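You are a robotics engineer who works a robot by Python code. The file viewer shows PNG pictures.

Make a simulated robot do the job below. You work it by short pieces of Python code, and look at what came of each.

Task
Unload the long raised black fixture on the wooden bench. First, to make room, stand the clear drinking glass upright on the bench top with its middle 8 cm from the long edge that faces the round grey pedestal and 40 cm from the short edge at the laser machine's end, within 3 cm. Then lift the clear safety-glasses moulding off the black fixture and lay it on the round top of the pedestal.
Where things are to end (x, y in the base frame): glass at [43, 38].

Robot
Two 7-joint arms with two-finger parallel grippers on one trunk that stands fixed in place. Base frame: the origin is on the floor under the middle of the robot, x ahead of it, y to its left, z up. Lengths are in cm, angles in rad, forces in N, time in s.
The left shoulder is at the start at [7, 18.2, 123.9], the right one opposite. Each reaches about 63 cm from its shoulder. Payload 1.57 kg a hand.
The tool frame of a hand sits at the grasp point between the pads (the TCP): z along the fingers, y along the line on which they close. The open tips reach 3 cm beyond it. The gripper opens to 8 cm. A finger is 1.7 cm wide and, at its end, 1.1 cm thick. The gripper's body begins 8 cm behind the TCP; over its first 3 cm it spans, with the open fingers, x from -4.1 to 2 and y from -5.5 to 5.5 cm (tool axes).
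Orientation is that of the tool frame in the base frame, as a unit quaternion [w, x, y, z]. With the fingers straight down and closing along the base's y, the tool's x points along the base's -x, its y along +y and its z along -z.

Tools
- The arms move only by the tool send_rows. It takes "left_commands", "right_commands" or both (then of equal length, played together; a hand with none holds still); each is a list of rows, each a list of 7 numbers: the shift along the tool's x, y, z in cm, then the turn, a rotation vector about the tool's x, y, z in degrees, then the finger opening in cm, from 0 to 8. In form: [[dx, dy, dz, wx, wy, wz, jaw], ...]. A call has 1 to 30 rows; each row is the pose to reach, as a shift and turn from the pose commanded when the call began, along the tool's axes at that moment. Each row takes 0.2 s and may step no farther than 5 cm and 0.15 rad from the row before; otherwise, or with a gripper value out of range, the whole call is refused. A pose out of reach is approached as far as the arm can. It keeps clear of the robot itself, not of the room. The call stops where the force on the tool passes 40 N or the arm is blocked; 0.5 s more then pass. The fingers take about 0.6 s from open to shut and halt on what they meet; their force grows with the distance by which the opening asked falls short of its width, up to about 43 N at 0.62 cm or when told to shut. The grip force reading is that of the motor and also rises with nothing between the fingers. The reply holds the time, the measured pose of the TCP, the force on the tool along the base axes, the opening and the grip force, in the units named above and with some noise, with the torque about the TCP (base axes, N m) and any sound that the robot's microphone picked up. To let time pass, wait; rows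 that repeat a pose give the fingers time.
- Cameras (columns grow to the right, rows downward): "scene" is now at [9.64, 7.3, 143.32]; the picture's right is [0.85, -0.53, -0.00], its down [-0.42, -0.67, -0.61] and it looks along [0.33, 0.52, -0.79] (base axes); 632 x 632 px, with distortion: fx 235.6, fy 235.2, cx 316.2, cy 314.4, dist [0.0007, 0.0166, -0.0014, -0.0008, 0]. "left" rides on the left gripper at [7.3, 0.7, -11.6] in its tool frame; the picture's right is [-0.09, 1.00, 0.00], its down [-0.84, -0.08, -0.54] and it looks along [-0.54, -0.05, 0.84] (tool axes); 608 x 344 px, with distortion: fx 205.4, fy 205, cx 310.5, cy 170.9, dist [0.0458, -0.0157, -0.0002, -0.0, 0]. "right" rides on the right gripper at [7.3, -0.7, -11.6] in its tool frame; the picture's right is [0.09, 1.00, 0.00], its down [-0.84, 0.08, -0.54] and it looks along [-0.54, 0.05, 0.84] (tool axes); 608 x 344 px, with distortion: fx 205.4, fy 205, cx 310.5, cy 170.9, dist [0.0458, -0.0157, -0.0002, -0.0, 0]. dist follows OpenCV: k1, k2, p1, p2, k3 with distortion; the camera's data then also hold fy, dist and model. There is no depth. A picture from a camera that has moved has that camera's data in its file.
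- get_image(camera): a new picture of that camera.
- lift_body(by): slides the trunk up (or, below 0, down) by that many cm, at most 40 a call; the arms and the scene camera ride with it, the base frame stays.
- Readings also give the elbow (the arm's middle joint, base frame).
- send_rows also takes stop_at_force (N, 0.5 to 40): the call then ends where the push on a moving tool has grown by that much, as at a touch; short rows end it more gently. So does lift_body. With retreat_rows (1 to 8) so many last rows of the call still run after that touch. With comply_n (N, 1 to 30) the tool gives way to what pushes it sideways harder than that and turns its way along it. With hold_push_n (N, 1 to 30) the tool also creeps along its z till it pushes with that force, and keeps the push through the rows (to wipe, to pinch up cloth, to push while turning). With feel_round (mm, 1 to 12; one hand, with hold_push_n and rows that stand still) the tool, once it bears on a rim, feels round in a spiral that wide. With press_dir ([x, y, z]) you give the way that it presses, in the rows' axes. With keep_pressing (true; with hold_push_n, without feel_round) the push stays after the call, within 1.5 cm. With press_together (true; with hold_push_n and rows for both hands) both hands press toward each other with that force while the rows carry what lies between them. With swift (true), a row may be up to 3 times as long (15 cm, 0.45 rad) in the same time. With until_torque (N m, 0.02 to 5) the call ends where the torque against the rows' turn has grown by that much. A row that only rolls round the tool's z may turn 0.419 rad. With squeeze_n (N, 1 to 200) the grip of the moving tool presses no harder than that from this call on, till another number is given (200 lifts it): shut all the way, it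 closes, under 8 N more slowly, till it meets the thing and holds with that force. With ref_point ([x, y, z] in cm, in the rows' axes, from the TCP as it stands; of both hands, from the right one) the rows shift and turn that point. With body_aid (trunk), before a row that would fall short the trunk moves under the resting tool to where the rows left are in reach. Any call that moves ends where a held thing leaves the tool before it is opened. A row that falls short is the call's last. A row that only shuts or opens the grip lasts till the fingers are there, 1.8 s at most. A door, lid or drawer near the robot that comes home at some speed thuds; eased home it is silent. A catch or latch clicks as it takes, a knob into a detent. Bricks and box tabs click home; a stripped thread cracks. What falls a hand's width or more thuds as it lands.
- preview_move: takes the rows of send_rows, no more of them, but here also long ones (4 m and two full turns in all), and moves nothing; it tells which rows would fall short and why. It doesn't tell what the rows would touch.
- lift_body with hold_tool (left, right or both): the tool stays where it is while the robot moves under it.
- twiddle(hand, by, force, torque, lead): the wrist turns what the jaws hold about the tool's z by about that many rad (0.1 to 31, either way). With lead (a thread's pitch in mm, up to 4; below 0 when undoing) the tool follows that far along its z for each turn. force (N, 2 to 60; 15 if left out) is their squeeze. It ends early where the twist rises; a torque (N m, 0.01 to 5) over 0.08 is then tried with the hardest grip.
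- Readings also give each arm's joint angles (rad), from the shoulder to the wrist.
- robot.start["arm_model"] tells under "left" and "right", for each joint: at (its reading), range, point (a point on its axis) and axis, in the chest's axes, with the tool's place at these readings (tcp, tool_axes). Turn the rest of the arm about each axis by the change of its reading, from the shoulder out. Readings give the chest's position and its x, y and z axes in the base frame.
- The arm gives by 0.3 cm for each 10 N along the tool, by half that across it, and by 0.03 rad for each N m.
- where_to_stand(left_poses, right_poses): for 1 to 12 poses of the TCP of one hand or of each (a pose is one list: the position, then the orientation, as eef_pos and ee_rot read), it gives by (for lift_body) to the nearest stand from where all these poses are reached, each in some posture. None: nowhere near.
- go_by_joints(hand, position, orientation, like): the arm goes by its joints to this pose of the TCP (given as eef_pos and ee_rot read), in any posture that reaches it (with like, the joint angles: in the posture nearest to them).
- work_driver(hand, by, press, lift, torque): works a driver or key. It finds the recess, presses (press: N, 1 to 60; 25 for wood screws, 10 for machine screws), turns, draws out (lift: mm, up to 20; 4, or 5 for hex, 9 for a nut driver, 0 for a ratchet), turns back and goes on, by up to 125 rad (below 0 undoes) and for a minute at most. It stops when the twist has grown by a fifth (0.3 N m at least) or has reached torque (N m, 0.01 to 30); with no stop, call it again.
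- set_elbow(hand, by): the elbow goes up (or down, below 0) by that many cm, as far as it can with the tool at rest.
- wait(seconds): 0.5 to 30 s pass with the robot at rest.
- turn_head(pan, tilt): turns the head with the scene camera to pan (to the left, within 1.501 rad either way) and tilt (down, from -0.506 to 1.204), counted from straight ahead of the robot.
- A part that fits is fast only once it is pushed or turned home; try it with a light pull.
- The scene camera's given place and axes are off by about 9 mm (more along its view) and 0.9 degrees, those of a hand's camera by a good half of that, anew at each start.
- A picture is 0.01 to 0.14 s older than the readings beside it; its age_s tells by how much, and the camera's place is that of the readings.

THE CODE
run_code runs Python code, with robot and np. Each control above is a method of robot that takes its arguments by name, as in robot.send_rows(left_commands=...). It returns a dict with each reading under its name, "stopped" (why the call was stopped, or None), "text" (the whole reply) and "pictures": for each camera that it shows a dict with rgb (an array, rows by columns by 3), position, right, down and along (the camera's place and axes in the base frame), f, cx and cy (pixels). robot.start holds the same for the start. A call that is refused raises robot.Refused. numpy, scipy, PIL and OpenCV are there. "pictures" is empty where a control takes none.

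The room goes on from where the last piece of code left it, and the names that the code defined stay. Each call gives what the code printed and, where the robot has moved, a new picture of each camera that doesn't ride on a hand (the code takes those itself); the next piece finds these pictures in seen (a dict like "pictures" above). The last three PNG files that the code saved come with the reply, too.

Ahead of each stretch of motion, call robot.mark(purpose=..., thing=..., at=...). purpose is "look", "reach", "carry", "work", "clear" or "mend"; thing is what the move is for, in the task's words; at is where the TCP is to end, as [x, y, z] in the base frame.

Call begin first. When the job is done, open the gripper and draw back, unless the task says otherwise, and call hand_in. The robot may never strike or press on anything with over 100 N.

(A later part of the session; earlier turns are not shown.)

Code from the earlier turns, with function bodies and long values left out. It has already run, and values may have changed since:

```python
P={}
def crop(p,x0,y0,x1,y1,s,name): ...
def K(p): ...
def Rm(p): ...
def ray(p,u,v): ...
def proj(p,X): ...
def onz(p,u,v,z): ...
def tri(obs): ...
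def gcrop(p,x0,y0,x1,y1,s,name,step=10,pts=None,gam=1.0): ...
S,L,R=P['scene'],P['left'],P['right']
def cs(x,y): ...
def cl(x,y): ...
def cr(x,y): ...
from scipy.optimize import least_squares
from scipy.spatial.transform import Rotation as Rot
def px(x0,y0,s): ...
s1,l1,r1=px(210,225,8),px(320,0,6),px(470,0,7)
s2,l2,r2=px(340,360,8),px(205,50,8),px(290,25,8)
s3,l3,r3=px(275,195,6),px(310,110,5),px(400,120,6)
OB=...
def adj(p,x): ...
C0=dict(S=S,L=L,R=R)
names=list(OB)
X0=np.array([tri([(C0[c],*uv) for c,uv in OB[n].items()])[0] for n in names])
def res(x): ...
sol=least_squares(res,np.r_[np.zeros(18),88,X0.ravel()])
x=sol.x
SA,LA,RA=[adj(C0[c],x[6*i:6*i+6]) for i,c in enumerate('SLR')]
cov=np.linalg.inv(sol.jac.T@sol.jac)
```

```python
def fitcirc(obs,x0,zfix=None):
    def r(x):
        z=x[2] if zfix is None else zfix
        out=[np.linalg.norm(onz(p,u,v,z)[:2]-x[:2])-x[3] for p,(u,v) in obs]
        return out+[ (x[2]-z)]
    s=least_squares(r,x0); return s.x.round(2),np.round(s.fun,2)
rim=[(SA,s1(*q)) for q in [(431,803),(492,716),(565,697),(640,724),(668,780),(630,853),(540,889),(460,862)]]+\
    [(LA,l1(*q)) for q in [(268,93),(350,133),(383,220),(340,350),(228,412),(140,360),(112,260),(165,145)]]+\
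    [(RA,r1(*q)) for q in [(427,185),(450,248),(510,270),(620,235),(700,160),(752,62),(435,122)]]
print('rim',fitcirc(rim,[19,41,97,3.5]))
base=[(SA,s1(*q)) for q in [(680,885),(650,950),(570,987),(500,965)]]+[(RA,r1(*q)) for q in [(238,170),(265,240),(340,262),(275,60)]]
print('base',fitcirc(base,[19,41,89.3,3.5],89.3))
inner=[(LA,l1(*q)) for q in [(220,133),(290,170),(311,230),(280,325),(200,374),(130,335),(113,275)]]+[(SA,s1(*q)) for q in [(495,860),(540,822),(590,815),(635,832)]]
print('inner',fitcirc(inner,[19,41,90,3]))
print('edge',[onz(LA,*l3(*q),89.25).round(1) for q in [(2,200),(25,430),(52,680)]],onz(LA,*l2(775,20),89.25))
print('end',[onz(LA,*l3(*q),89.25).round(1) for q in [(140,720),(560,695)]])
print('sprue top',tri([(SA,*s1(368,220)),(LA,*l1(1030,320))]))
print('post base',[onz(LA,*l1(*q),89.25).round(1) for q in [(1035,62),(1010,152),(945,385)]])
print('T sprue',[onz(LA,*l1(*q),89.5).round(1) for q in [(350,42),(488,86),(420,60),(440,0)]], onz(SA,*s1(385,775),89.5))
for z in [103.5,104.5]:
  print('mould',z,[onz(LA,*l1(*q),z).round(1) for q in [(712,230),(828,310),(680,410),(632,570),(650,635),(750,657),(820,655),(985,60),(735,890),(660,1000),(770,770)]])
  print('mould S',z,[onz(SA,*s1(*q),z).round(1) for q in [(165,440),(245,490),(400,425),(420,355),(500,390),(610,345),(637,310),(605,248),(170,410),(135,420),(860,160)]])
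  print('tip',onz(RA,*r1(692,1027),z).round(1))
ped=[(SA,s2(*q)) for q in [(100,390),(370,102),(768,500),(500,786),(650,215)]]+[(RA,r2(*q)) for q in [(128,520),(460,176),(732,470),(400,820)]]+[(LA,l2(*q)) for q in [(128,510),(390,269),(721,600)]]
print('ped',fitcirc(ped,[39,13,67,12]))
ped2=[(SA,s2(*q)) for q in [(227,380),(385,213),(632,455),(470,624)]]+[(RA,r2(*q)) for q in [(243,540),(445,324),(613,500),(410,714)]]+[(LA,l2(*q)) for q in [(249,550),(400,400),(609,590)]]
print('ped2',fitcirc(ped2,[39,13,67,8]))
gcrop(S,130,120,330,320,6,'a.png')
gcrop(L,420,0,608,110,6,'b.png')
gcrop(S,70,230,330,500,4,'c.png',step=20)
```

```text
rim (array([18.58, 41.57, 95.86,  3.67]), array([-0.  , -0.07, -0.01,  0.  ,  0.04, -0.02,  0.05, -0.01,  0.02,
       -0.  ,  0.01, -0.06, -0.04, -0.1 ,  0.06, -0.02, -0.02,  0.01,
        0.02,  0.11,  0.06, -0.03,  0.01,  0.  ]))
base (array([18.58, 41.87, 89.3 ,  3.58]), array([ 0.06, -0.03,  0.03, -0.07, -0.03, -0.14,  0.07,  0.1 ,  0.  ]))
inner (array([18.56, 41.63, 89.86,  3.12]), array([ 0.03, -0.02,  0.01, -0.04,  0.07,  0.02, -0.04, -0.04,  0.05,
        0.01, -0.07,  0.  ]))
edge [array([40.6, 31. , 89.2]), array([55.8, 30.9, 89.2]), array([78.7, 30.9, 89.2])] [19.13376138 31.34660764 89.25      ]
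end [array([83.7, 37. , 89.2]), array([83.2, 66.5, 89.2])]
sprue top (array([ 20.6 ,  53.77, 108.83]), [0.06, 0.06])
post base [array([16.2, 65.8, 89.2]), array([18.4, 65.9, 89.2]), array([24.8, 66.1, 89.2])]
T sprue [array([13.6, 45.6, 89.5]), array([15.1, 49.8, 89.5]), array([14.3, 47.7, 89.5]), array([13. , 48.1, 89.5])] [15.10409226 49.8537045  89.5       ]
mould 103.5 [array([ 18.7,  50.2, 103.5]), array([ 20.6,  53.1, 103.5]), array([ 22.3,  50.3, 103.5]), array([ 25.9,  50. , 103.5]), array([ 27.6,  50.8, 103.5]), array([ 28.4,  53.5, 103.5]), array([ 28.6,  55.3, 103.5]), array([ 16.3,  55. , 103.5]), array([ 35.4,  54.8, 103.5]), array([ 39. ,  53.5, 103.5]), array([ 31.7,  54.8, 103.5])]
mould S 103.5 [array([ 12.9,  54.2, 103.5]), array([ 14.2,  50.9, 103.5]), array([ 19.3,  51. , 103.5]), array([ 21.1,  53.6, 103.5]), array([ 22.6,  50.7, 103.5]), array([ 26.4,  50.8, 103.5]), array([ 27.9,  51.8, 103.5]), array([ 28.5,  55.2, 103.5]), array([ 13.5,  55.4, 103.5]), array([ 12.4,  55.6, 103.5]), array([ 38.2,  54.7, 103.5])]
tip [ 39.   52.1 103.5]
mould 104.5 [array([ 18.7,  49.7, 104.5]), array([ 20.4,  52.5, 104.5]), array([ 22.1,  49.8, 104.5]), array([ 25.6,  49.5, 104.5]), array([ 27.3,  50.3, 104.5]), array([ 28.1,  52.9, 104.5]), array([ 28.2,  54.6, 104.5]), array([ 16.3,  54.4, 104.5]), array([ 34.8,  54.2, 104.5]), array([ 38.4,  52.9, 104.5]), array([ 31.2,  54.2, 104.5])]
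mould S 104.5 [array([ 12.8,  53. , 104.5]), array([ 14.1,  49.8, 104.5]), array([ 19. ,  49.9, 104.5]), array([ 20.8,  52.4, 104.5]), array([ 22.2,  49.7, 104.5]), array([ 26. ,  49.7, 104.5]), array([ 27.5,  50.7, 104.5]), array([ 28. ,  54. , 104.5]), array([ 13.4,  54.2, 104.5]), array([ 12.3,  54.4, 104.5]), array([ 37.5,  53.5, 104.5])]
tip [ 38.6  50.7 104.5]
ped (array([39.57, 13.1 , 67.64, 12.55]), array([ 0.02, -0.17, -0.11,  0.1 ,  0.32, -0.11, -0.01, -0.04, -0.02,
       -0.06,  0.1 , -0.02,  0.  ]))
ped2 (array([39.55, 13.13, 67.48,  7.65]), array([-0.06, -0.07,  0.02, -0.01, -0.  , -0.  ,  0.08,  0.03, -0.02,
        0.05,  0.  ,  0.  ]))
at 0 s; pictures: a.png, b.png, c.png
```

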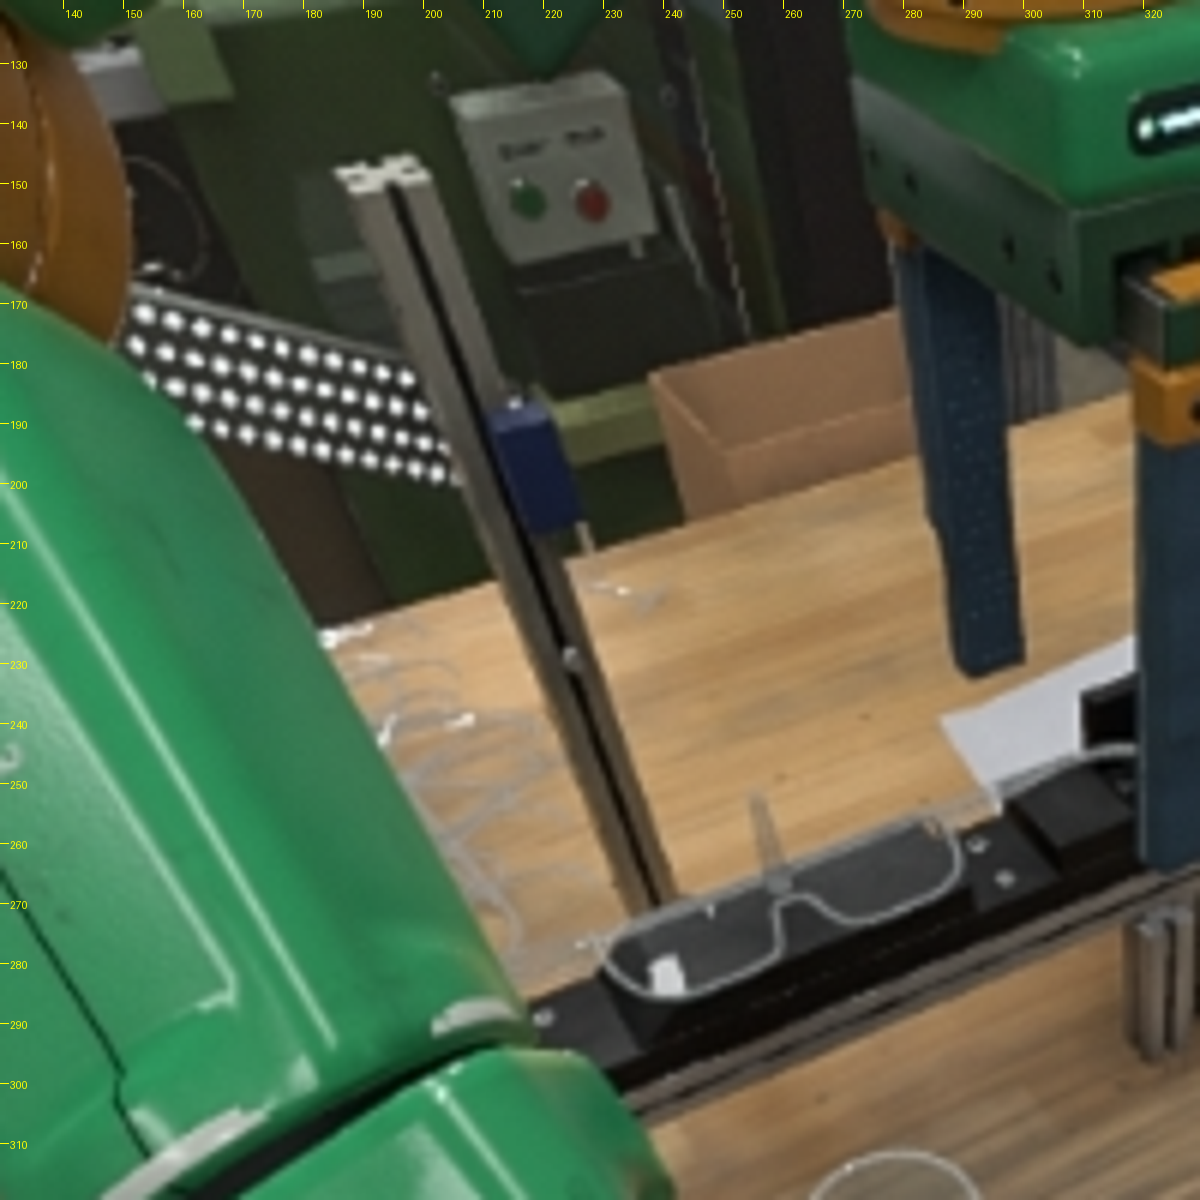

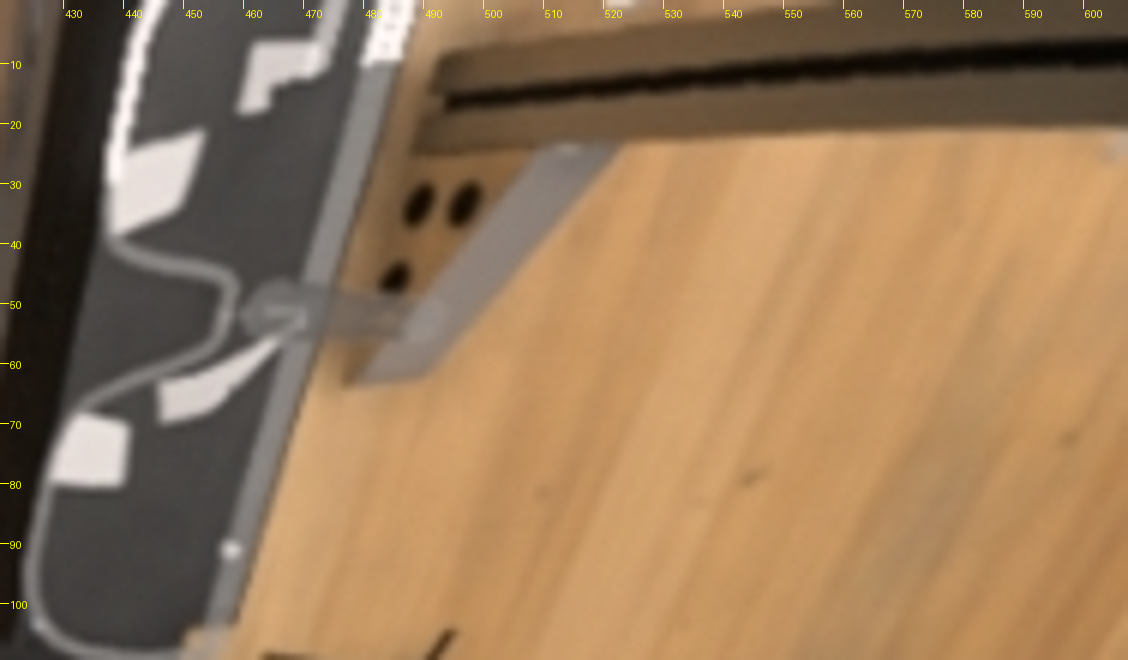

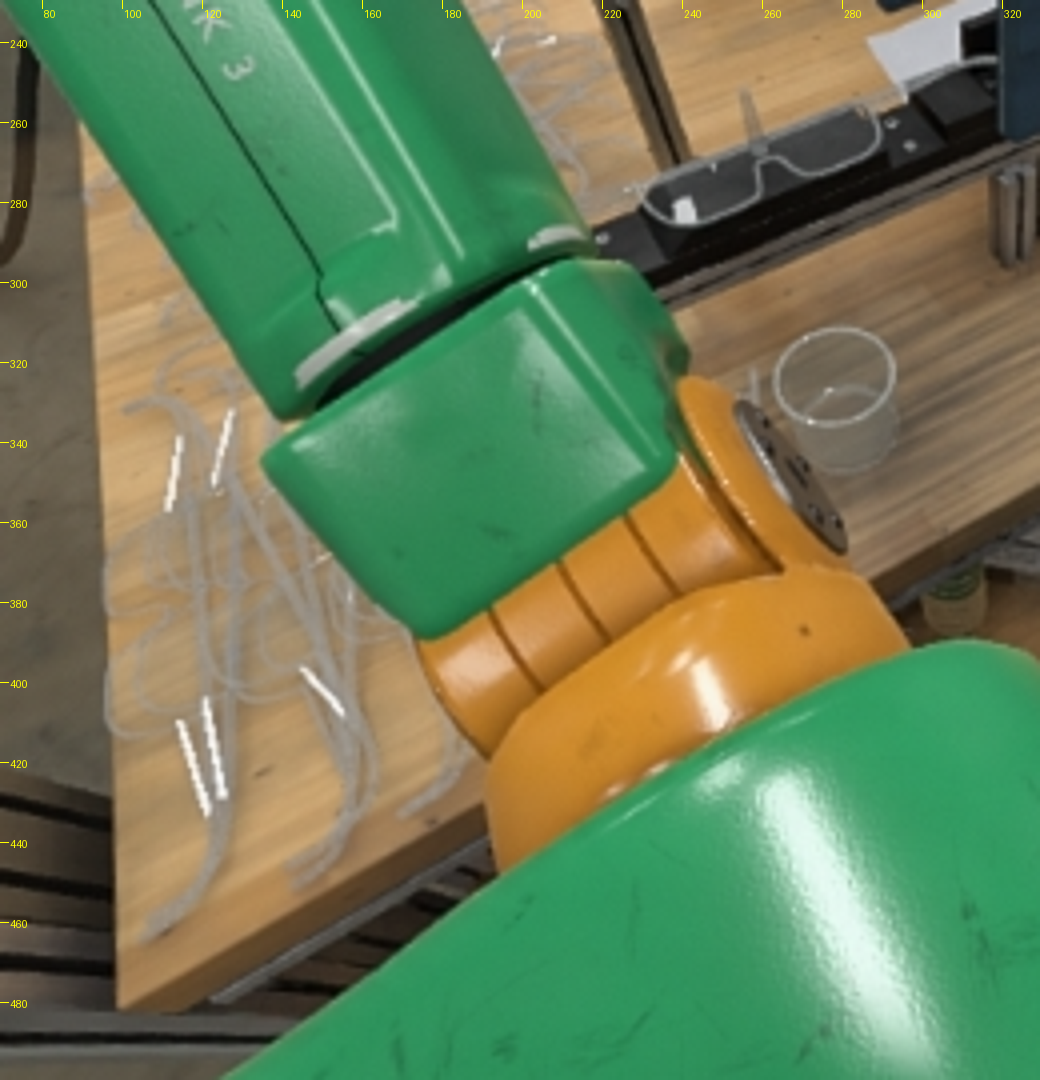

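```python
def q2R(q): return Rot.from_quat([q[1],q[2],q[3],q[0]])
def R2q(r): 
    q=r.as_quat(); return [float(q[3]),float(q[0]),float(q[1]),float(q[2])]
DOWN=q2R([0,0,1,0])
Rg=Rot.from_euler('x',3,degrees=True)*DOWN
print(Rg.apply([0,0,1]))
poses=[[18.6,38,94.8]+R2q(Rg),[43,34.5,94.8]+R2q(Rg),[43,34.5,102]+R2q(Rg),[20.6,53.6,108]+R2q(DOWN),[20.6,53.6,115]+R2q(DOWN),[39.5,14,72]+R2q(DOWN)]
print(robot.where_to_stand(left_poses=poses)['text'])
print(robot.where_to_stand(left_poses=poses[:5])['text'])
print(robot.where_to_stand(left_poses=poses[5:])['text'])
gcrop(S,400,280,632,470,5,'a.png')
gcrop(L,200,150,340,280,7,'b.png')
gcrop(R,230,130,400,260,7,'c.png')
```

```text
[ 0.          0.05233596 -0.99862953]
by: None
by: 0.0
by: -30.0
at 0 s; pictures: scene, a.png, b.png, c.png
```

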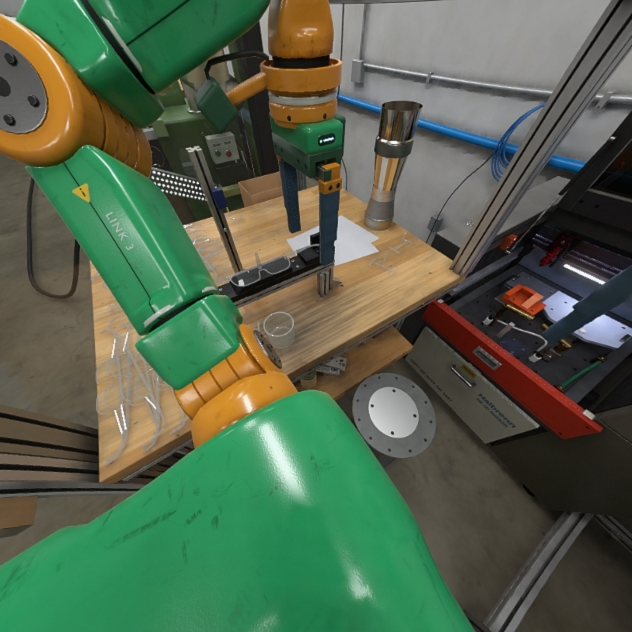

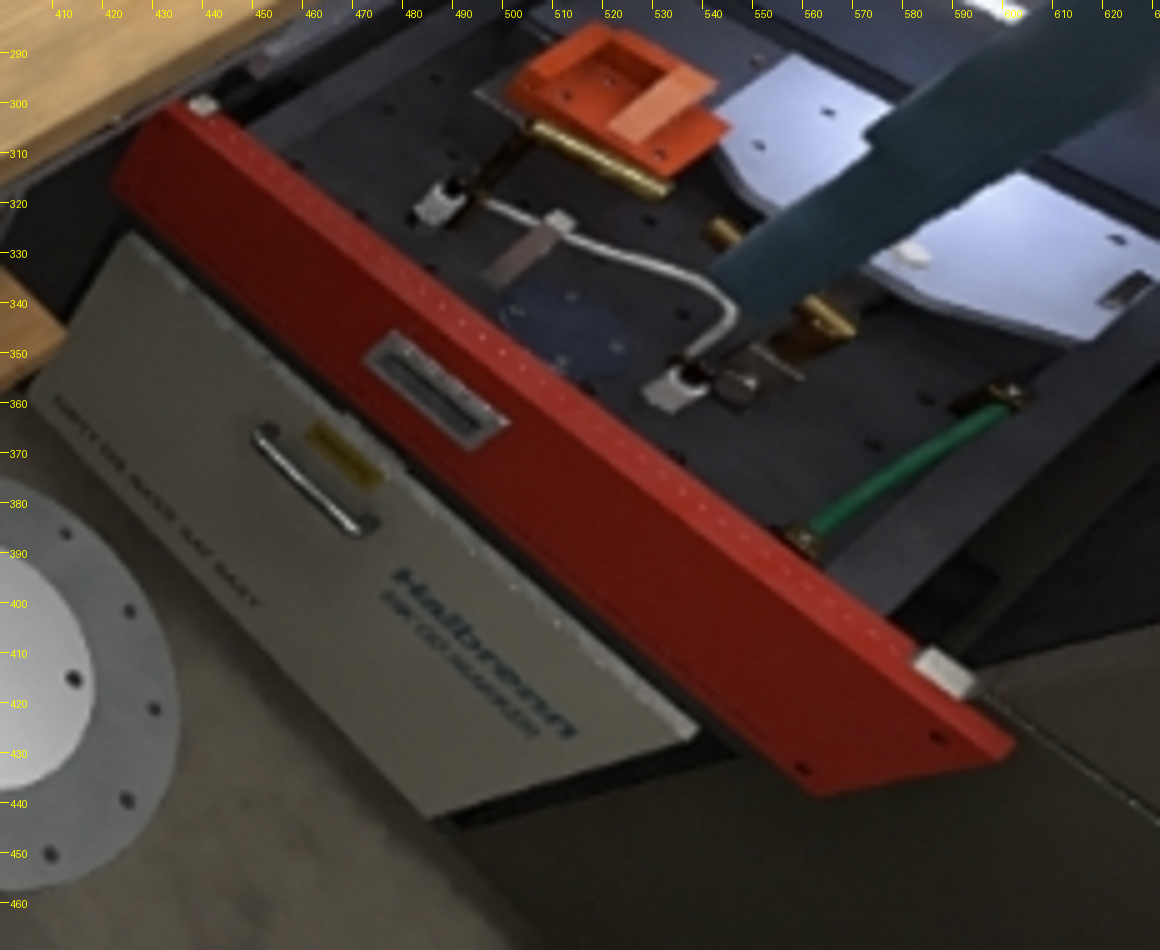

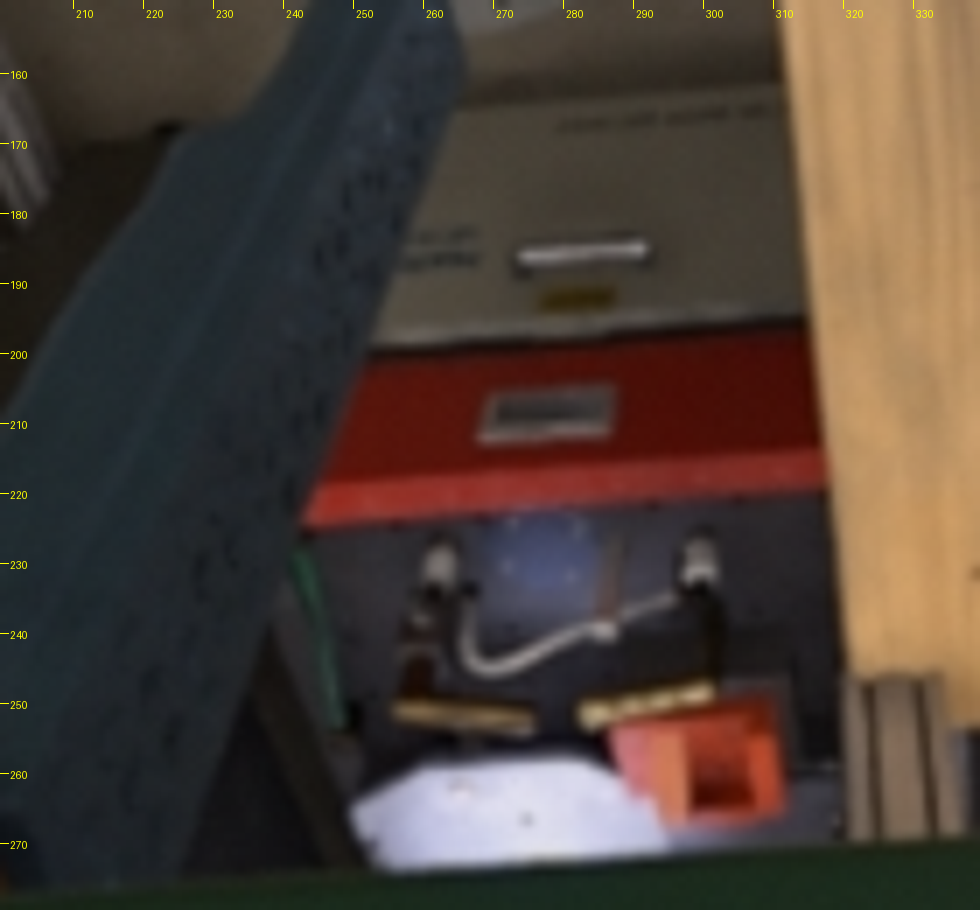

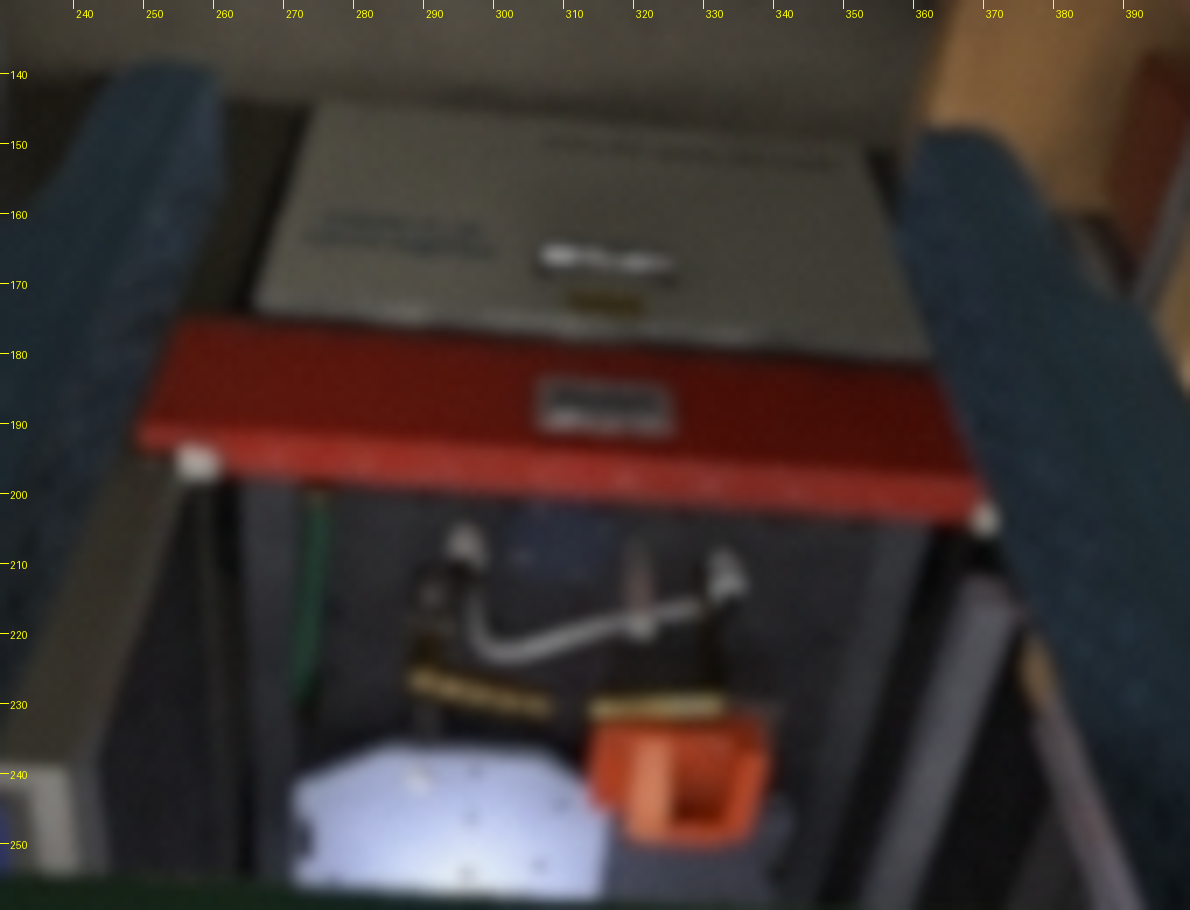

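```python
print('laser front',tri([(SA,*px(400,280,5)(437,390)),(LA,*px(200,150,7)(548,413)),(RA,*px(230,130,7)(604,405))]))
from scipy.interpolate import PchipInterpolator, CubicSpline
from scipy.spatial.transform import Slerp
CMD=dict(p=np.array(robot.start['left_eef_pos']),R=q2R(robot.start['left_ee_rot']),j=8.0)
def torows(ps,Rs,js):
    return [list(map(float,CMD['R'].inv().apply(np.array(p)-CMD['p'])))+list(map(float,(CMD['R'].inv()*Rr).as_rotvec(degrees=True)))+[float(j)] for p,Rr,j in zip(ps,Rs,js)]
def bez(ctrl,n,R1=None,j1=None,ease=True):
    c=np.array([CMD['p']]+[np.array(a,float) for a in ctrl]); 
    from scipy.special import comb
    t=np.linspace(0,1,400); m=len(c)-1
    B=sum(comb(m,i)*((1-t)**(m-i)*t**i)[:,None]*c[i] for i in range(m+1))
    s=np.r_[0,np.cumsum(np.linalg.norm(np.diff(B,axis=0),axis=1))]; s/=max(s[-1],1e-9)
    u=np.arange(1,n+1)/n
    if ease: u=u*u*(3-2*u)
    ps=np.array([np.interp(u,s,B[:,k]) for k in range(3)]).T
    R1=CMD['R'] if R1 is None else R1; j1=CMD['j'] if j1 is None else j1
    sl=Slerp([0,1],Rot.concatenate([CMD['R'],R1]))
    return list(ps),[sl(min(a,1)) for a in u],[CMD['j']+(j1-CMD['j'])*a for a in u]
def show(r):
    print({k:r.get(k) for k in ['stopped','clock','left_eef_pos','left_ee_rot','left_force','left_moment','left_finger_gap','left_gripper_force','left_elbow','left_joint angles','chest position']})
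def go(path,**kw):
    ps,Rs,js=path
    r=robot.send_rows(left_commands=torows(ps,Rs,js),**kw)
    if r['stopped']: CMD.update(p=np.array(r['left_eef_pos']),R=q2R(r['left_ee_rot']),j=js[-1])
    else: CMD.update(p=np.array(ps[-1]),R=Rs[-1],j=js[-1])
    print(r['text']); return r
def prev(path): print(robot.preview_move(left_commands=torows(*path))['text'])
path=bez([[18.6,37.3,113],[18.6,37.6,102]],12,Rg,3.5)
prev(path)
```

```text
laser front (array([88.55,  9.57, 57.81]), [0.31, 0.12, 0.25])
every row is in reach
at 0 s; pictures: scene
```

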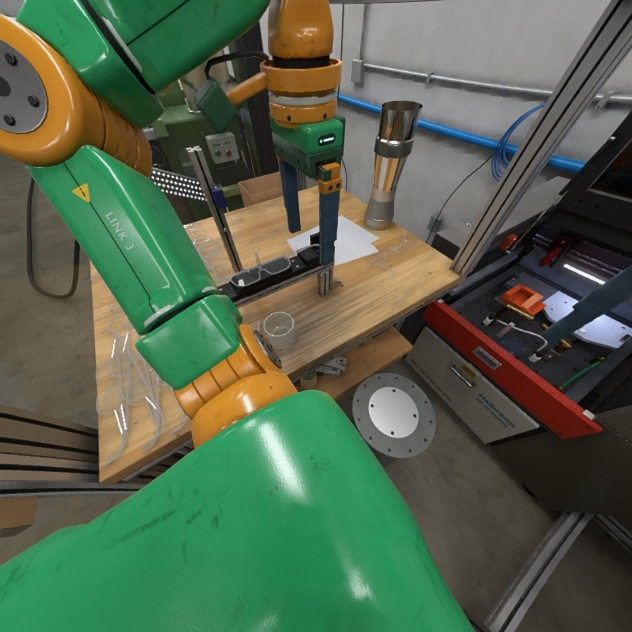

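```python
robot.mark(purpose='reach',thing='clear drinking glass',at=[18.6,38.0,94.8])
r=go(path)
L2=robot.get_image(camera='left')['pictures']['left']
R2=robot.get_image(camera='right')['pictures']['right']
S2=robot.get_image(camera='scene')['pictures']['scene']
st2=r
gcrop(L2,0,0,608,344,2.2,'a.png',step=20)
gcrop(R2,400,0,608,170,5,'b.png')
```

```text
clock: 3.5
left_eef_pos: [18.43, 37.54, 102.06]
left_ee_rot: [0.001, 0.001, 1.0, 0.025]
left_force: [0.5, 0.8, -0.7]
left_moment: [0.02, -0.02, -0.01]
left_finger_gap: 3.51
left_gripper_force: 0.0
left_joint angles: [0.843, 2.166, -1.194, 2.302, 1.646, -1.136, 0.206]
left_elbow: [0.0, 37.48, 131.27]
right_eef_pos: [32.96, 1.2, 128.3]
right_ee_rot: [-0.001, 0.0, 1.0, -0.001]
right_force: [-0.4, 0.3, 0.1]
right_moment: [0.04, -0.04, -0.02]
right_finger_gap: 7.98
right_gripper_force: 0.0
right_joint angles: [2.4, -0.154, -1.702, 0.696, 2.33, -2.016, 0.974]
right_elbow: [21.49, -12.79, 139.19]
left joints allow a turn about the tool's z of: [3.142, -2.793]
trunk travel left (down, up): [-87.6, 6.4]
chest position: [0.24, 0.21, 123.87]
chest axes: [[1.0, 0.0, -0.0014], [0.0, 1.0, -0.0021], [0.0014, 0.0021, 1.0]]
head pan, tilt: [1.012, 0.908]
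at 4 s; pictures: scene, a.png, b.png
```

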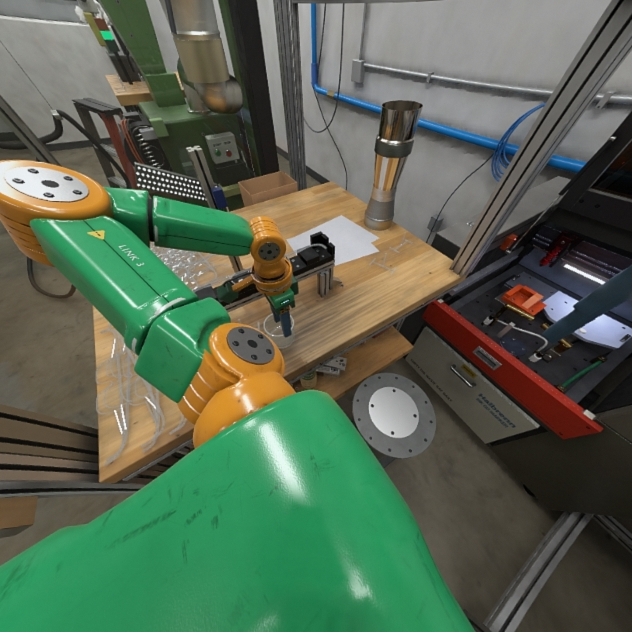

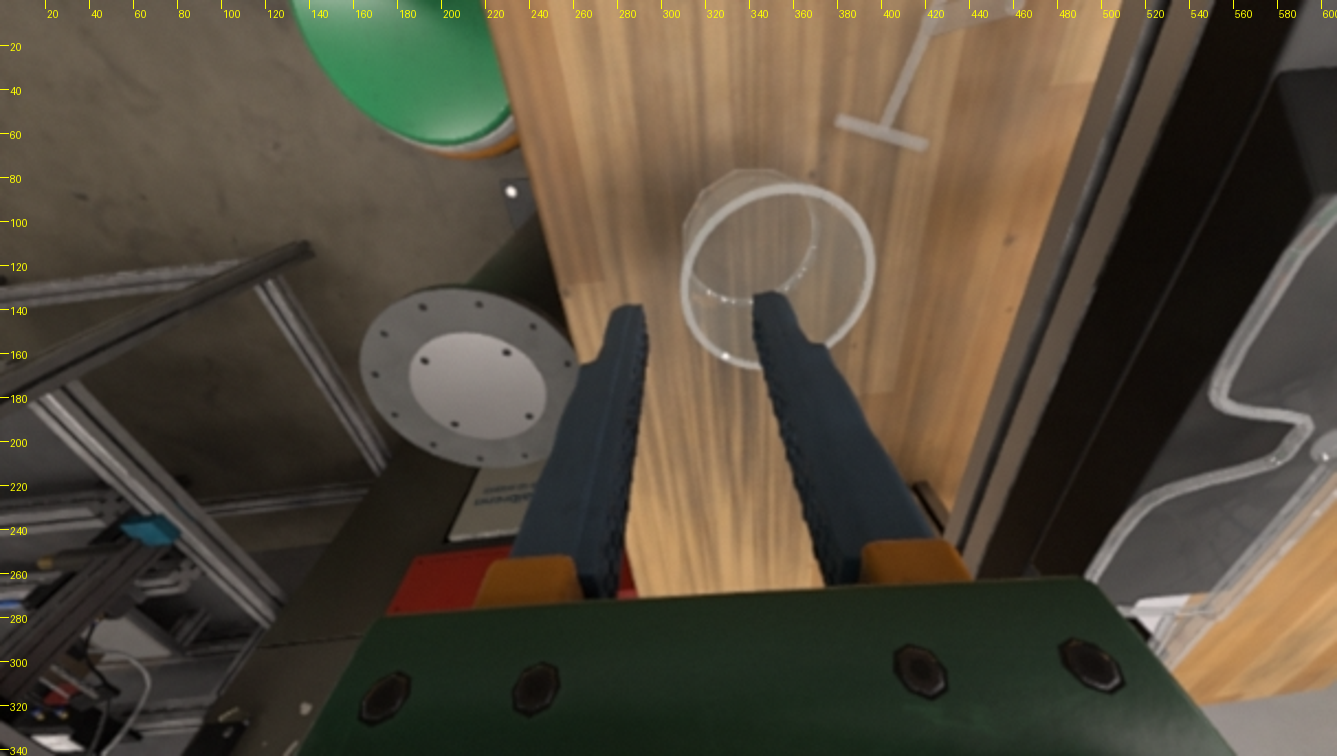

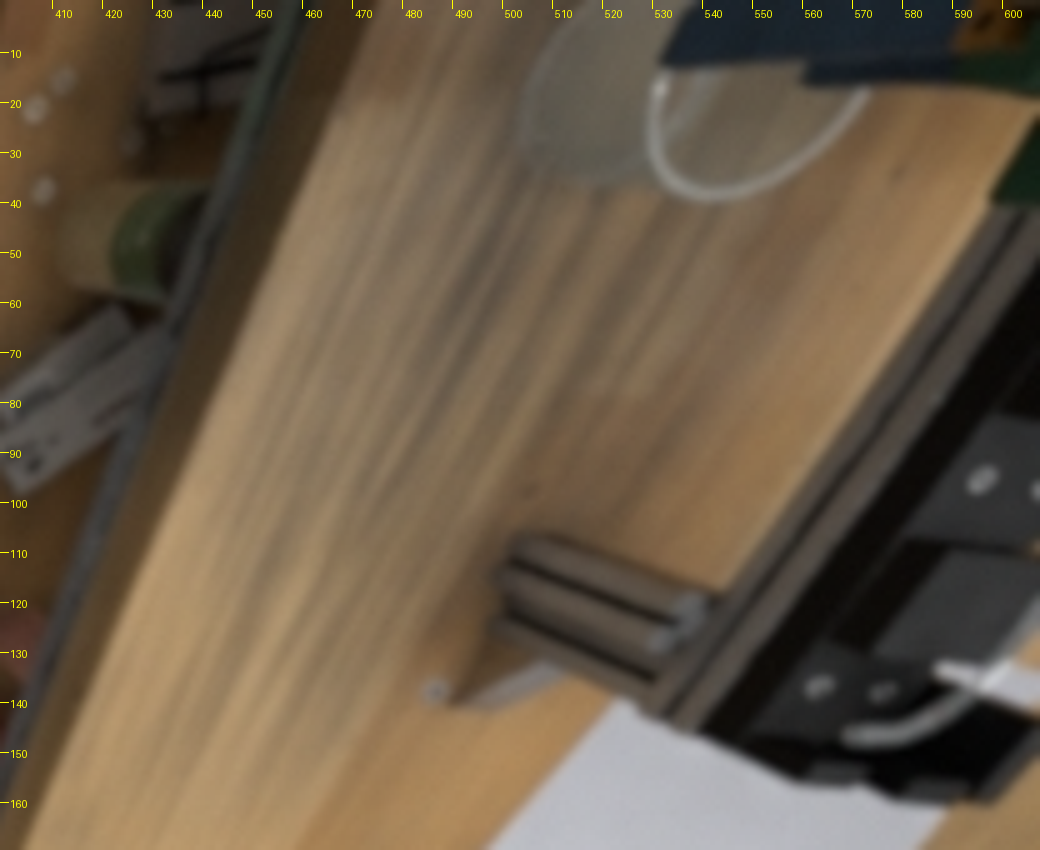

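```python
gcrop(L2,260,40,480,190,6,'a.png')
gcrop(L2,150,70,290,220,7,'b.png')
gcrop(L2,470,80,608,300,5,'c.png')
print(L2['position'],L2['along'])
```

```text
[ 11.    37.71 113.66] [ 0.5423 -0.0081 -0.8401]
at 4 s; pictures: a.png, b.png, c.png
```

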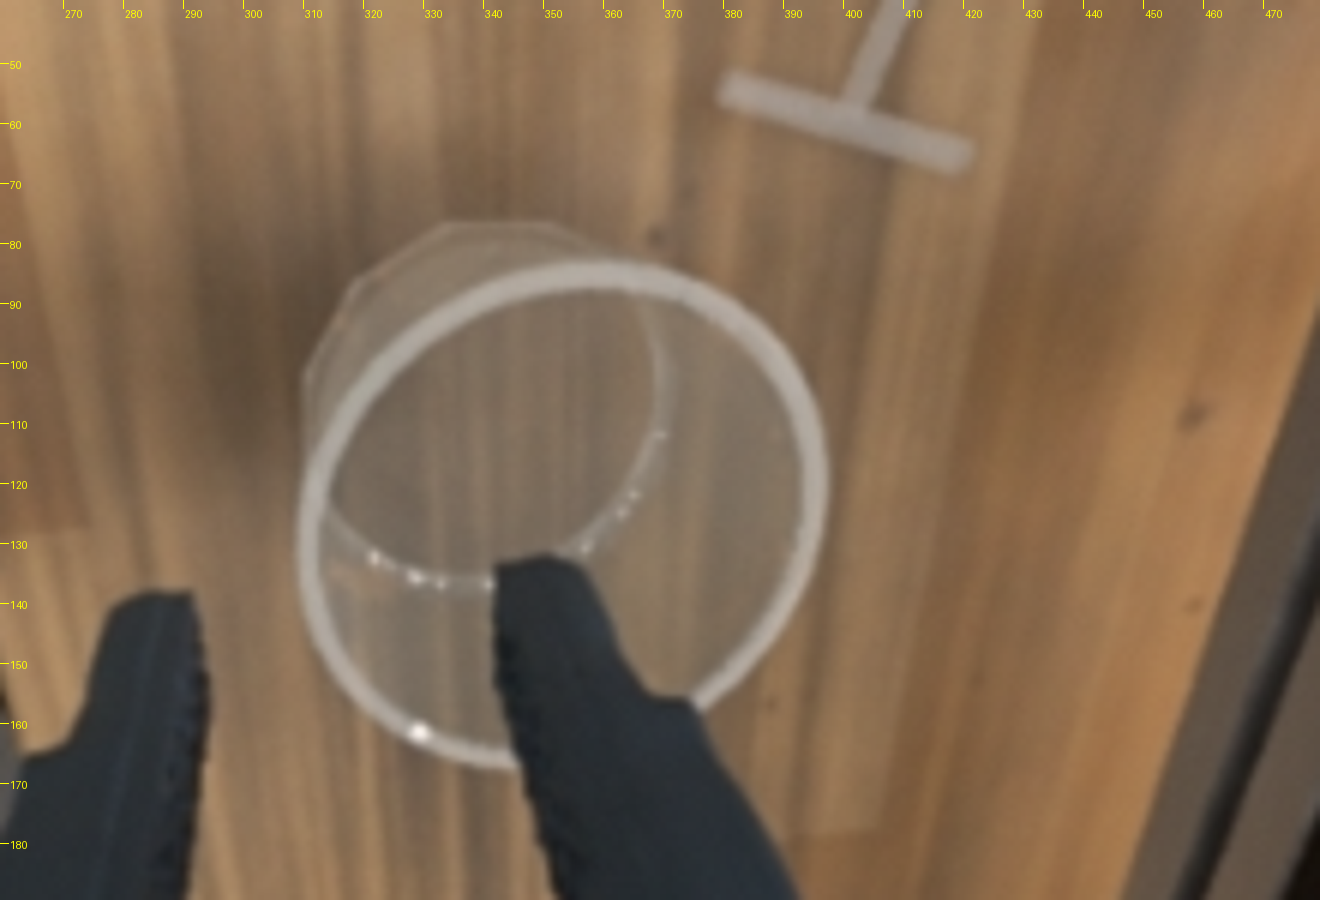

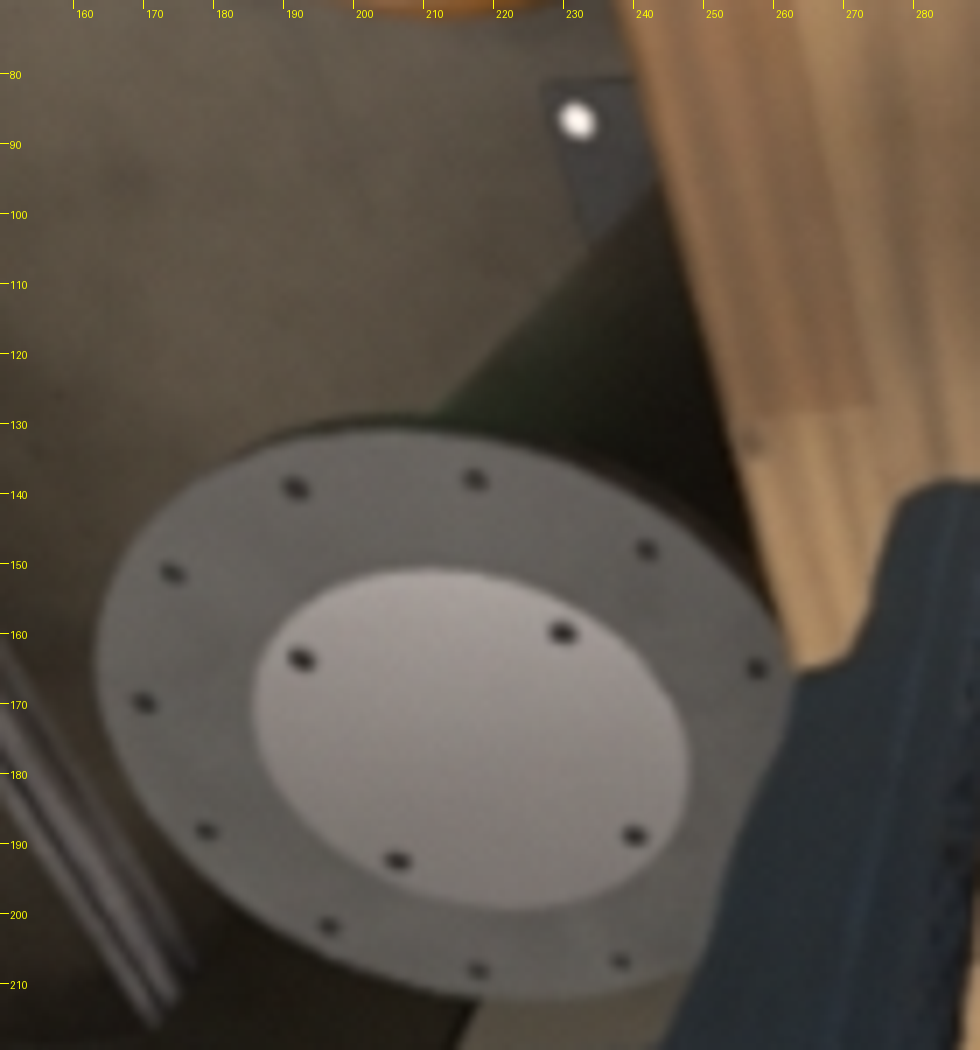

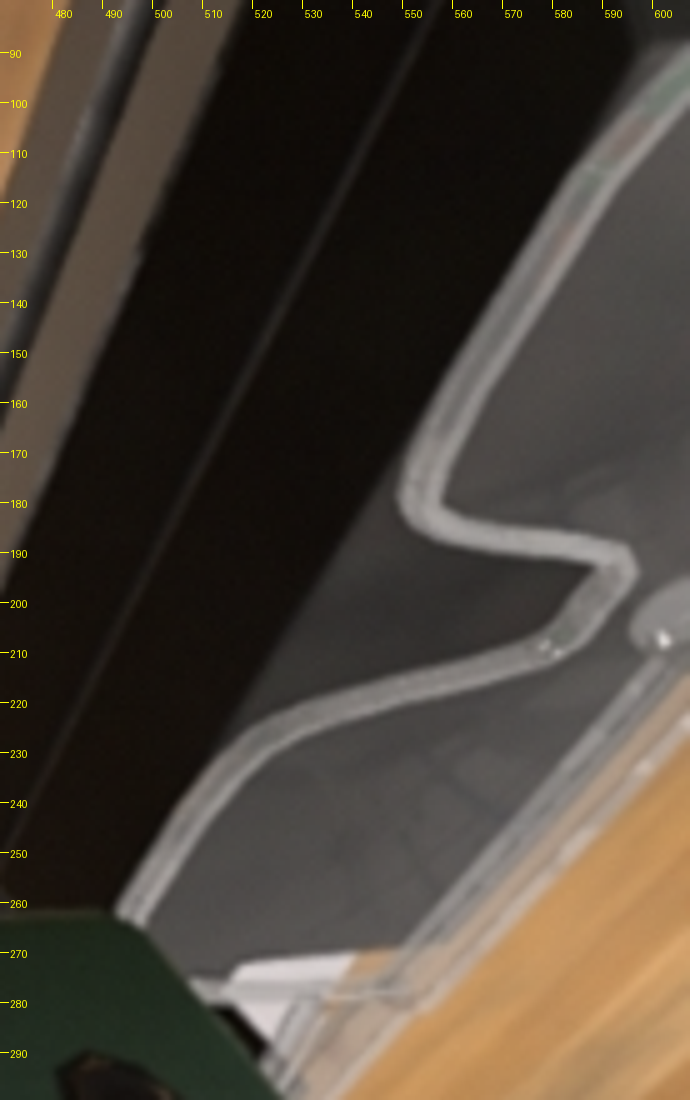

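```python
m1,m2,m3=px(260,40,6),px(150,70,7),px(470,80,5)
V=dict(S=(S,0),L=(L,1),R=(R,2),L2=(L2,1))
OB['b_knotA']['L2']=m1(1195,415)
OB['foot']['L2']=m2(577,120)
for n,q in dict(p_mm=(301,659),p_mp=(563,632),p_pp=(635,835),p_pm=(397,861)).items(): OB[n]['L2']=m2(*q)
OB['T']=dict(L=l1(420,62),L2=m1(848,122))
RIM=[('S',s1(*q)) for q in [(431,803),(492,716),(565,697),(640,724),(668,780),(630,853),(540,889),(460,862)]]+\
    [('L',l1(*q)) for q in [(268,93),(350,133),(383,220),(340,350),(228,412),(140,360),(112,260),(165,145)]]+\
    [('R',r1(*q)) for q in [(427,185),(450,248),(510,270),(620,235),(700,160),(752,62),(435,122)]]+\
    [('L2',m1(*q)) for q in [(307,550),(345,420),(460,310),(600,273),(740,322),(816,480),(780,615),(705,697),(500,757),(420,733),(335,655)]]
def adjc(p,x,e=None):
    M=Rm(p).T; y=np.r_[M@x[:3],M@x[3:6]]
    if e is not None: y=y+e
    return adj(p,y)
def BA():
    global CA,PT,XM,GL,ZB
    names=list(OB); vs=list(V); nv=len(vs)
    X0=np.array([tri([(V[c][0],*uv) for c,uv in OB[n].items()])[0] for n in names])
    o=23+6*nv
    def cams(x): return {c:adjc(V[c][0],x[6*V[c][1]:6*V[c][1]+6],x[23+6*i:29+6*i]) for i,c in enumerate(vs)}
    def res(x):
        C=cams(x); X=x[o:].reshape(-1,3); r=[]
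        for n,Xi in zip(names,X):
            for c,uv in OB[n].items(): r+=list((proj(C[c],Xi)[0]-uv)/(1.0 if n.startswith('w_') else 0.4))
            if n.startswith('b_'): r.append((Xi[2]-x[18])/0.1)
            if n=='foot': r.append((Xi[2]-2)/1.0)
        pz=[Xi[2] for n,Xi in zip(names,X) if n.startswith('p_')]; r+=list((np.array(pz)-np.mean(pz))/0.05)
        for c,uv in RIM: r.append((np.linalg.norm(onz(C[c],*uv,x[21])[:2]-x[19:21])-x[22])/(0.04 if c=='L2' else 0.1))
        for i,f in enumerate([1,.55,.55]):
            r+=list(x[6*i:6*i+3]/(np.array([.45,.45,.7])*f))+list(x[6*i+3:6*i+6]/(0.009*f))
        for i in range(nv): r+=list(x[23+6*i:26+6*i]/0.05)+list(x[26+6*i:29+6*i]/0.0015)
        return np.array(r)
    sol=least_squares(res,np.r_[np.zeros(18),89,18.6,41.6,96,3.67,np.zeros(6*nv),X0.ravel()],loss='soft_l1',f_scale=2,x_scale='jac')
    x=sol.x; CA=cams(x); XM=x[:18].reshape(3,6); GL=x[19:23]; ZB=x[18]
    PT=dict(zip(names,x[o:].reshape(-1,3)))
    print(sol.cost,XM.round(3),'bench',ZB,'glass',GL.round(2))
    print({n:list(map(float,v.round(2))) for n,v in PT.items()})
    cov=np.linalg.inv(sol.jac.T@sol.jac); print(np.sqrt(np.diag(cov))[18:23].round(2))
BA()
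# finger tips check
Rt=q2R(st2['left_ee_rot']); pt=np.array(st2['left_eef_pos'])
tips=[pt+Rt.apply([sx*.85,sy*w,3]) for sx in (-1,1) for sy in (-1,1) for w in (1.75,2.85)]
gcrop(L2,260,110,380,190,10,'a.png',pts=proj(CA['L2'],tips))
gcrop(S2,255,285,315,355,14,'b.png',pts=proj(adjc(S2,XM[0]),tips))
gcrop(R2,510,0,600,50,12,'c.png',pts=proj(adjc(R2,XM[2]),tips))
print([ (np.linalg.norm(onz(CA['L2'],*m1(*q),ZB)[:2]-GL[:2])).round(2) for q in [(303,380),(352,290),(445,224),(550,224)]])
print([ (np.linalg.norm(onz(CA['L2'],*m1(*q),GL[2])[:2]-GL[:2])).round(2) for q in [(297,550),(318,550),(600,259),(600,288),(828,480),(803,480)]])
print('edge',[onz(CA['L2'],*m2(*q),ZB).round(2) for q in [(615,10),(790,660)]])
```

```text
14.774402843948124 [[ 0.038  0.013 -0.528 -0.002 -0.02   0.006]
 [-0.099  0.042  0.767  0.004  0.001  0.002]
 [ 0.144 -0.036 -0.503 -0.002  0.007  0.002]] bench 89.630181816508 glass [18.5  41.47 96.24  3.64]
{'screw1': [29.46, 50.36, 103.14], 'screw2': [29.45, 52.98, 103.12], 'screw3': [37.16, 52.96, 103.07], 'b_knot': [33.39, 47.61, 89.61], 'b_knotA': [20.1, 55.14, 89.65], 'p_mm': [34.73, 8.75, 67.75], 'p_mp': [34.75, 17.81, 67.75], 'p_pp': [43.8, 17.81, 67.75], 'p_pm': [43.77, 8.74, 67.75], 'foot': [28.29, 2.85, 2.44], 'b_pap1': [64.86, 55.71, 89.61], 'b_pap2': [67.75, 83.43, 89.67], 'b_pap3': [39.82, 80.69, 89.63], 'b_pap4': [70.33, 61.95, 89.63], 'b_knot2': [71.24, 37.81, 89.64], 'b_knot3': [63.01, 47.49, 89.62], 'b_corner': [82.62, 112.98, 89.61], 'spruebase': [20.51, 53.08, 105.05], 'T': [14.29, 47.59, 89.89]}
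[0.37 0.26 0.22 0.32 0.03]
[np.float64(3.46), np.float64(3.37), np.float64(3.42), np.float64(3.4)]
[np.float64(3.81), np.float64(3.5), np.float64(3.81), np.float64(3.47), np.float64(3.81), np.float64(3.46)]
edge [array([13.65, 31.2 , 89.63]), array([24.56, 31.25, 89.63])]
at 4 s; pictures: a.png, b.png, c.png
```

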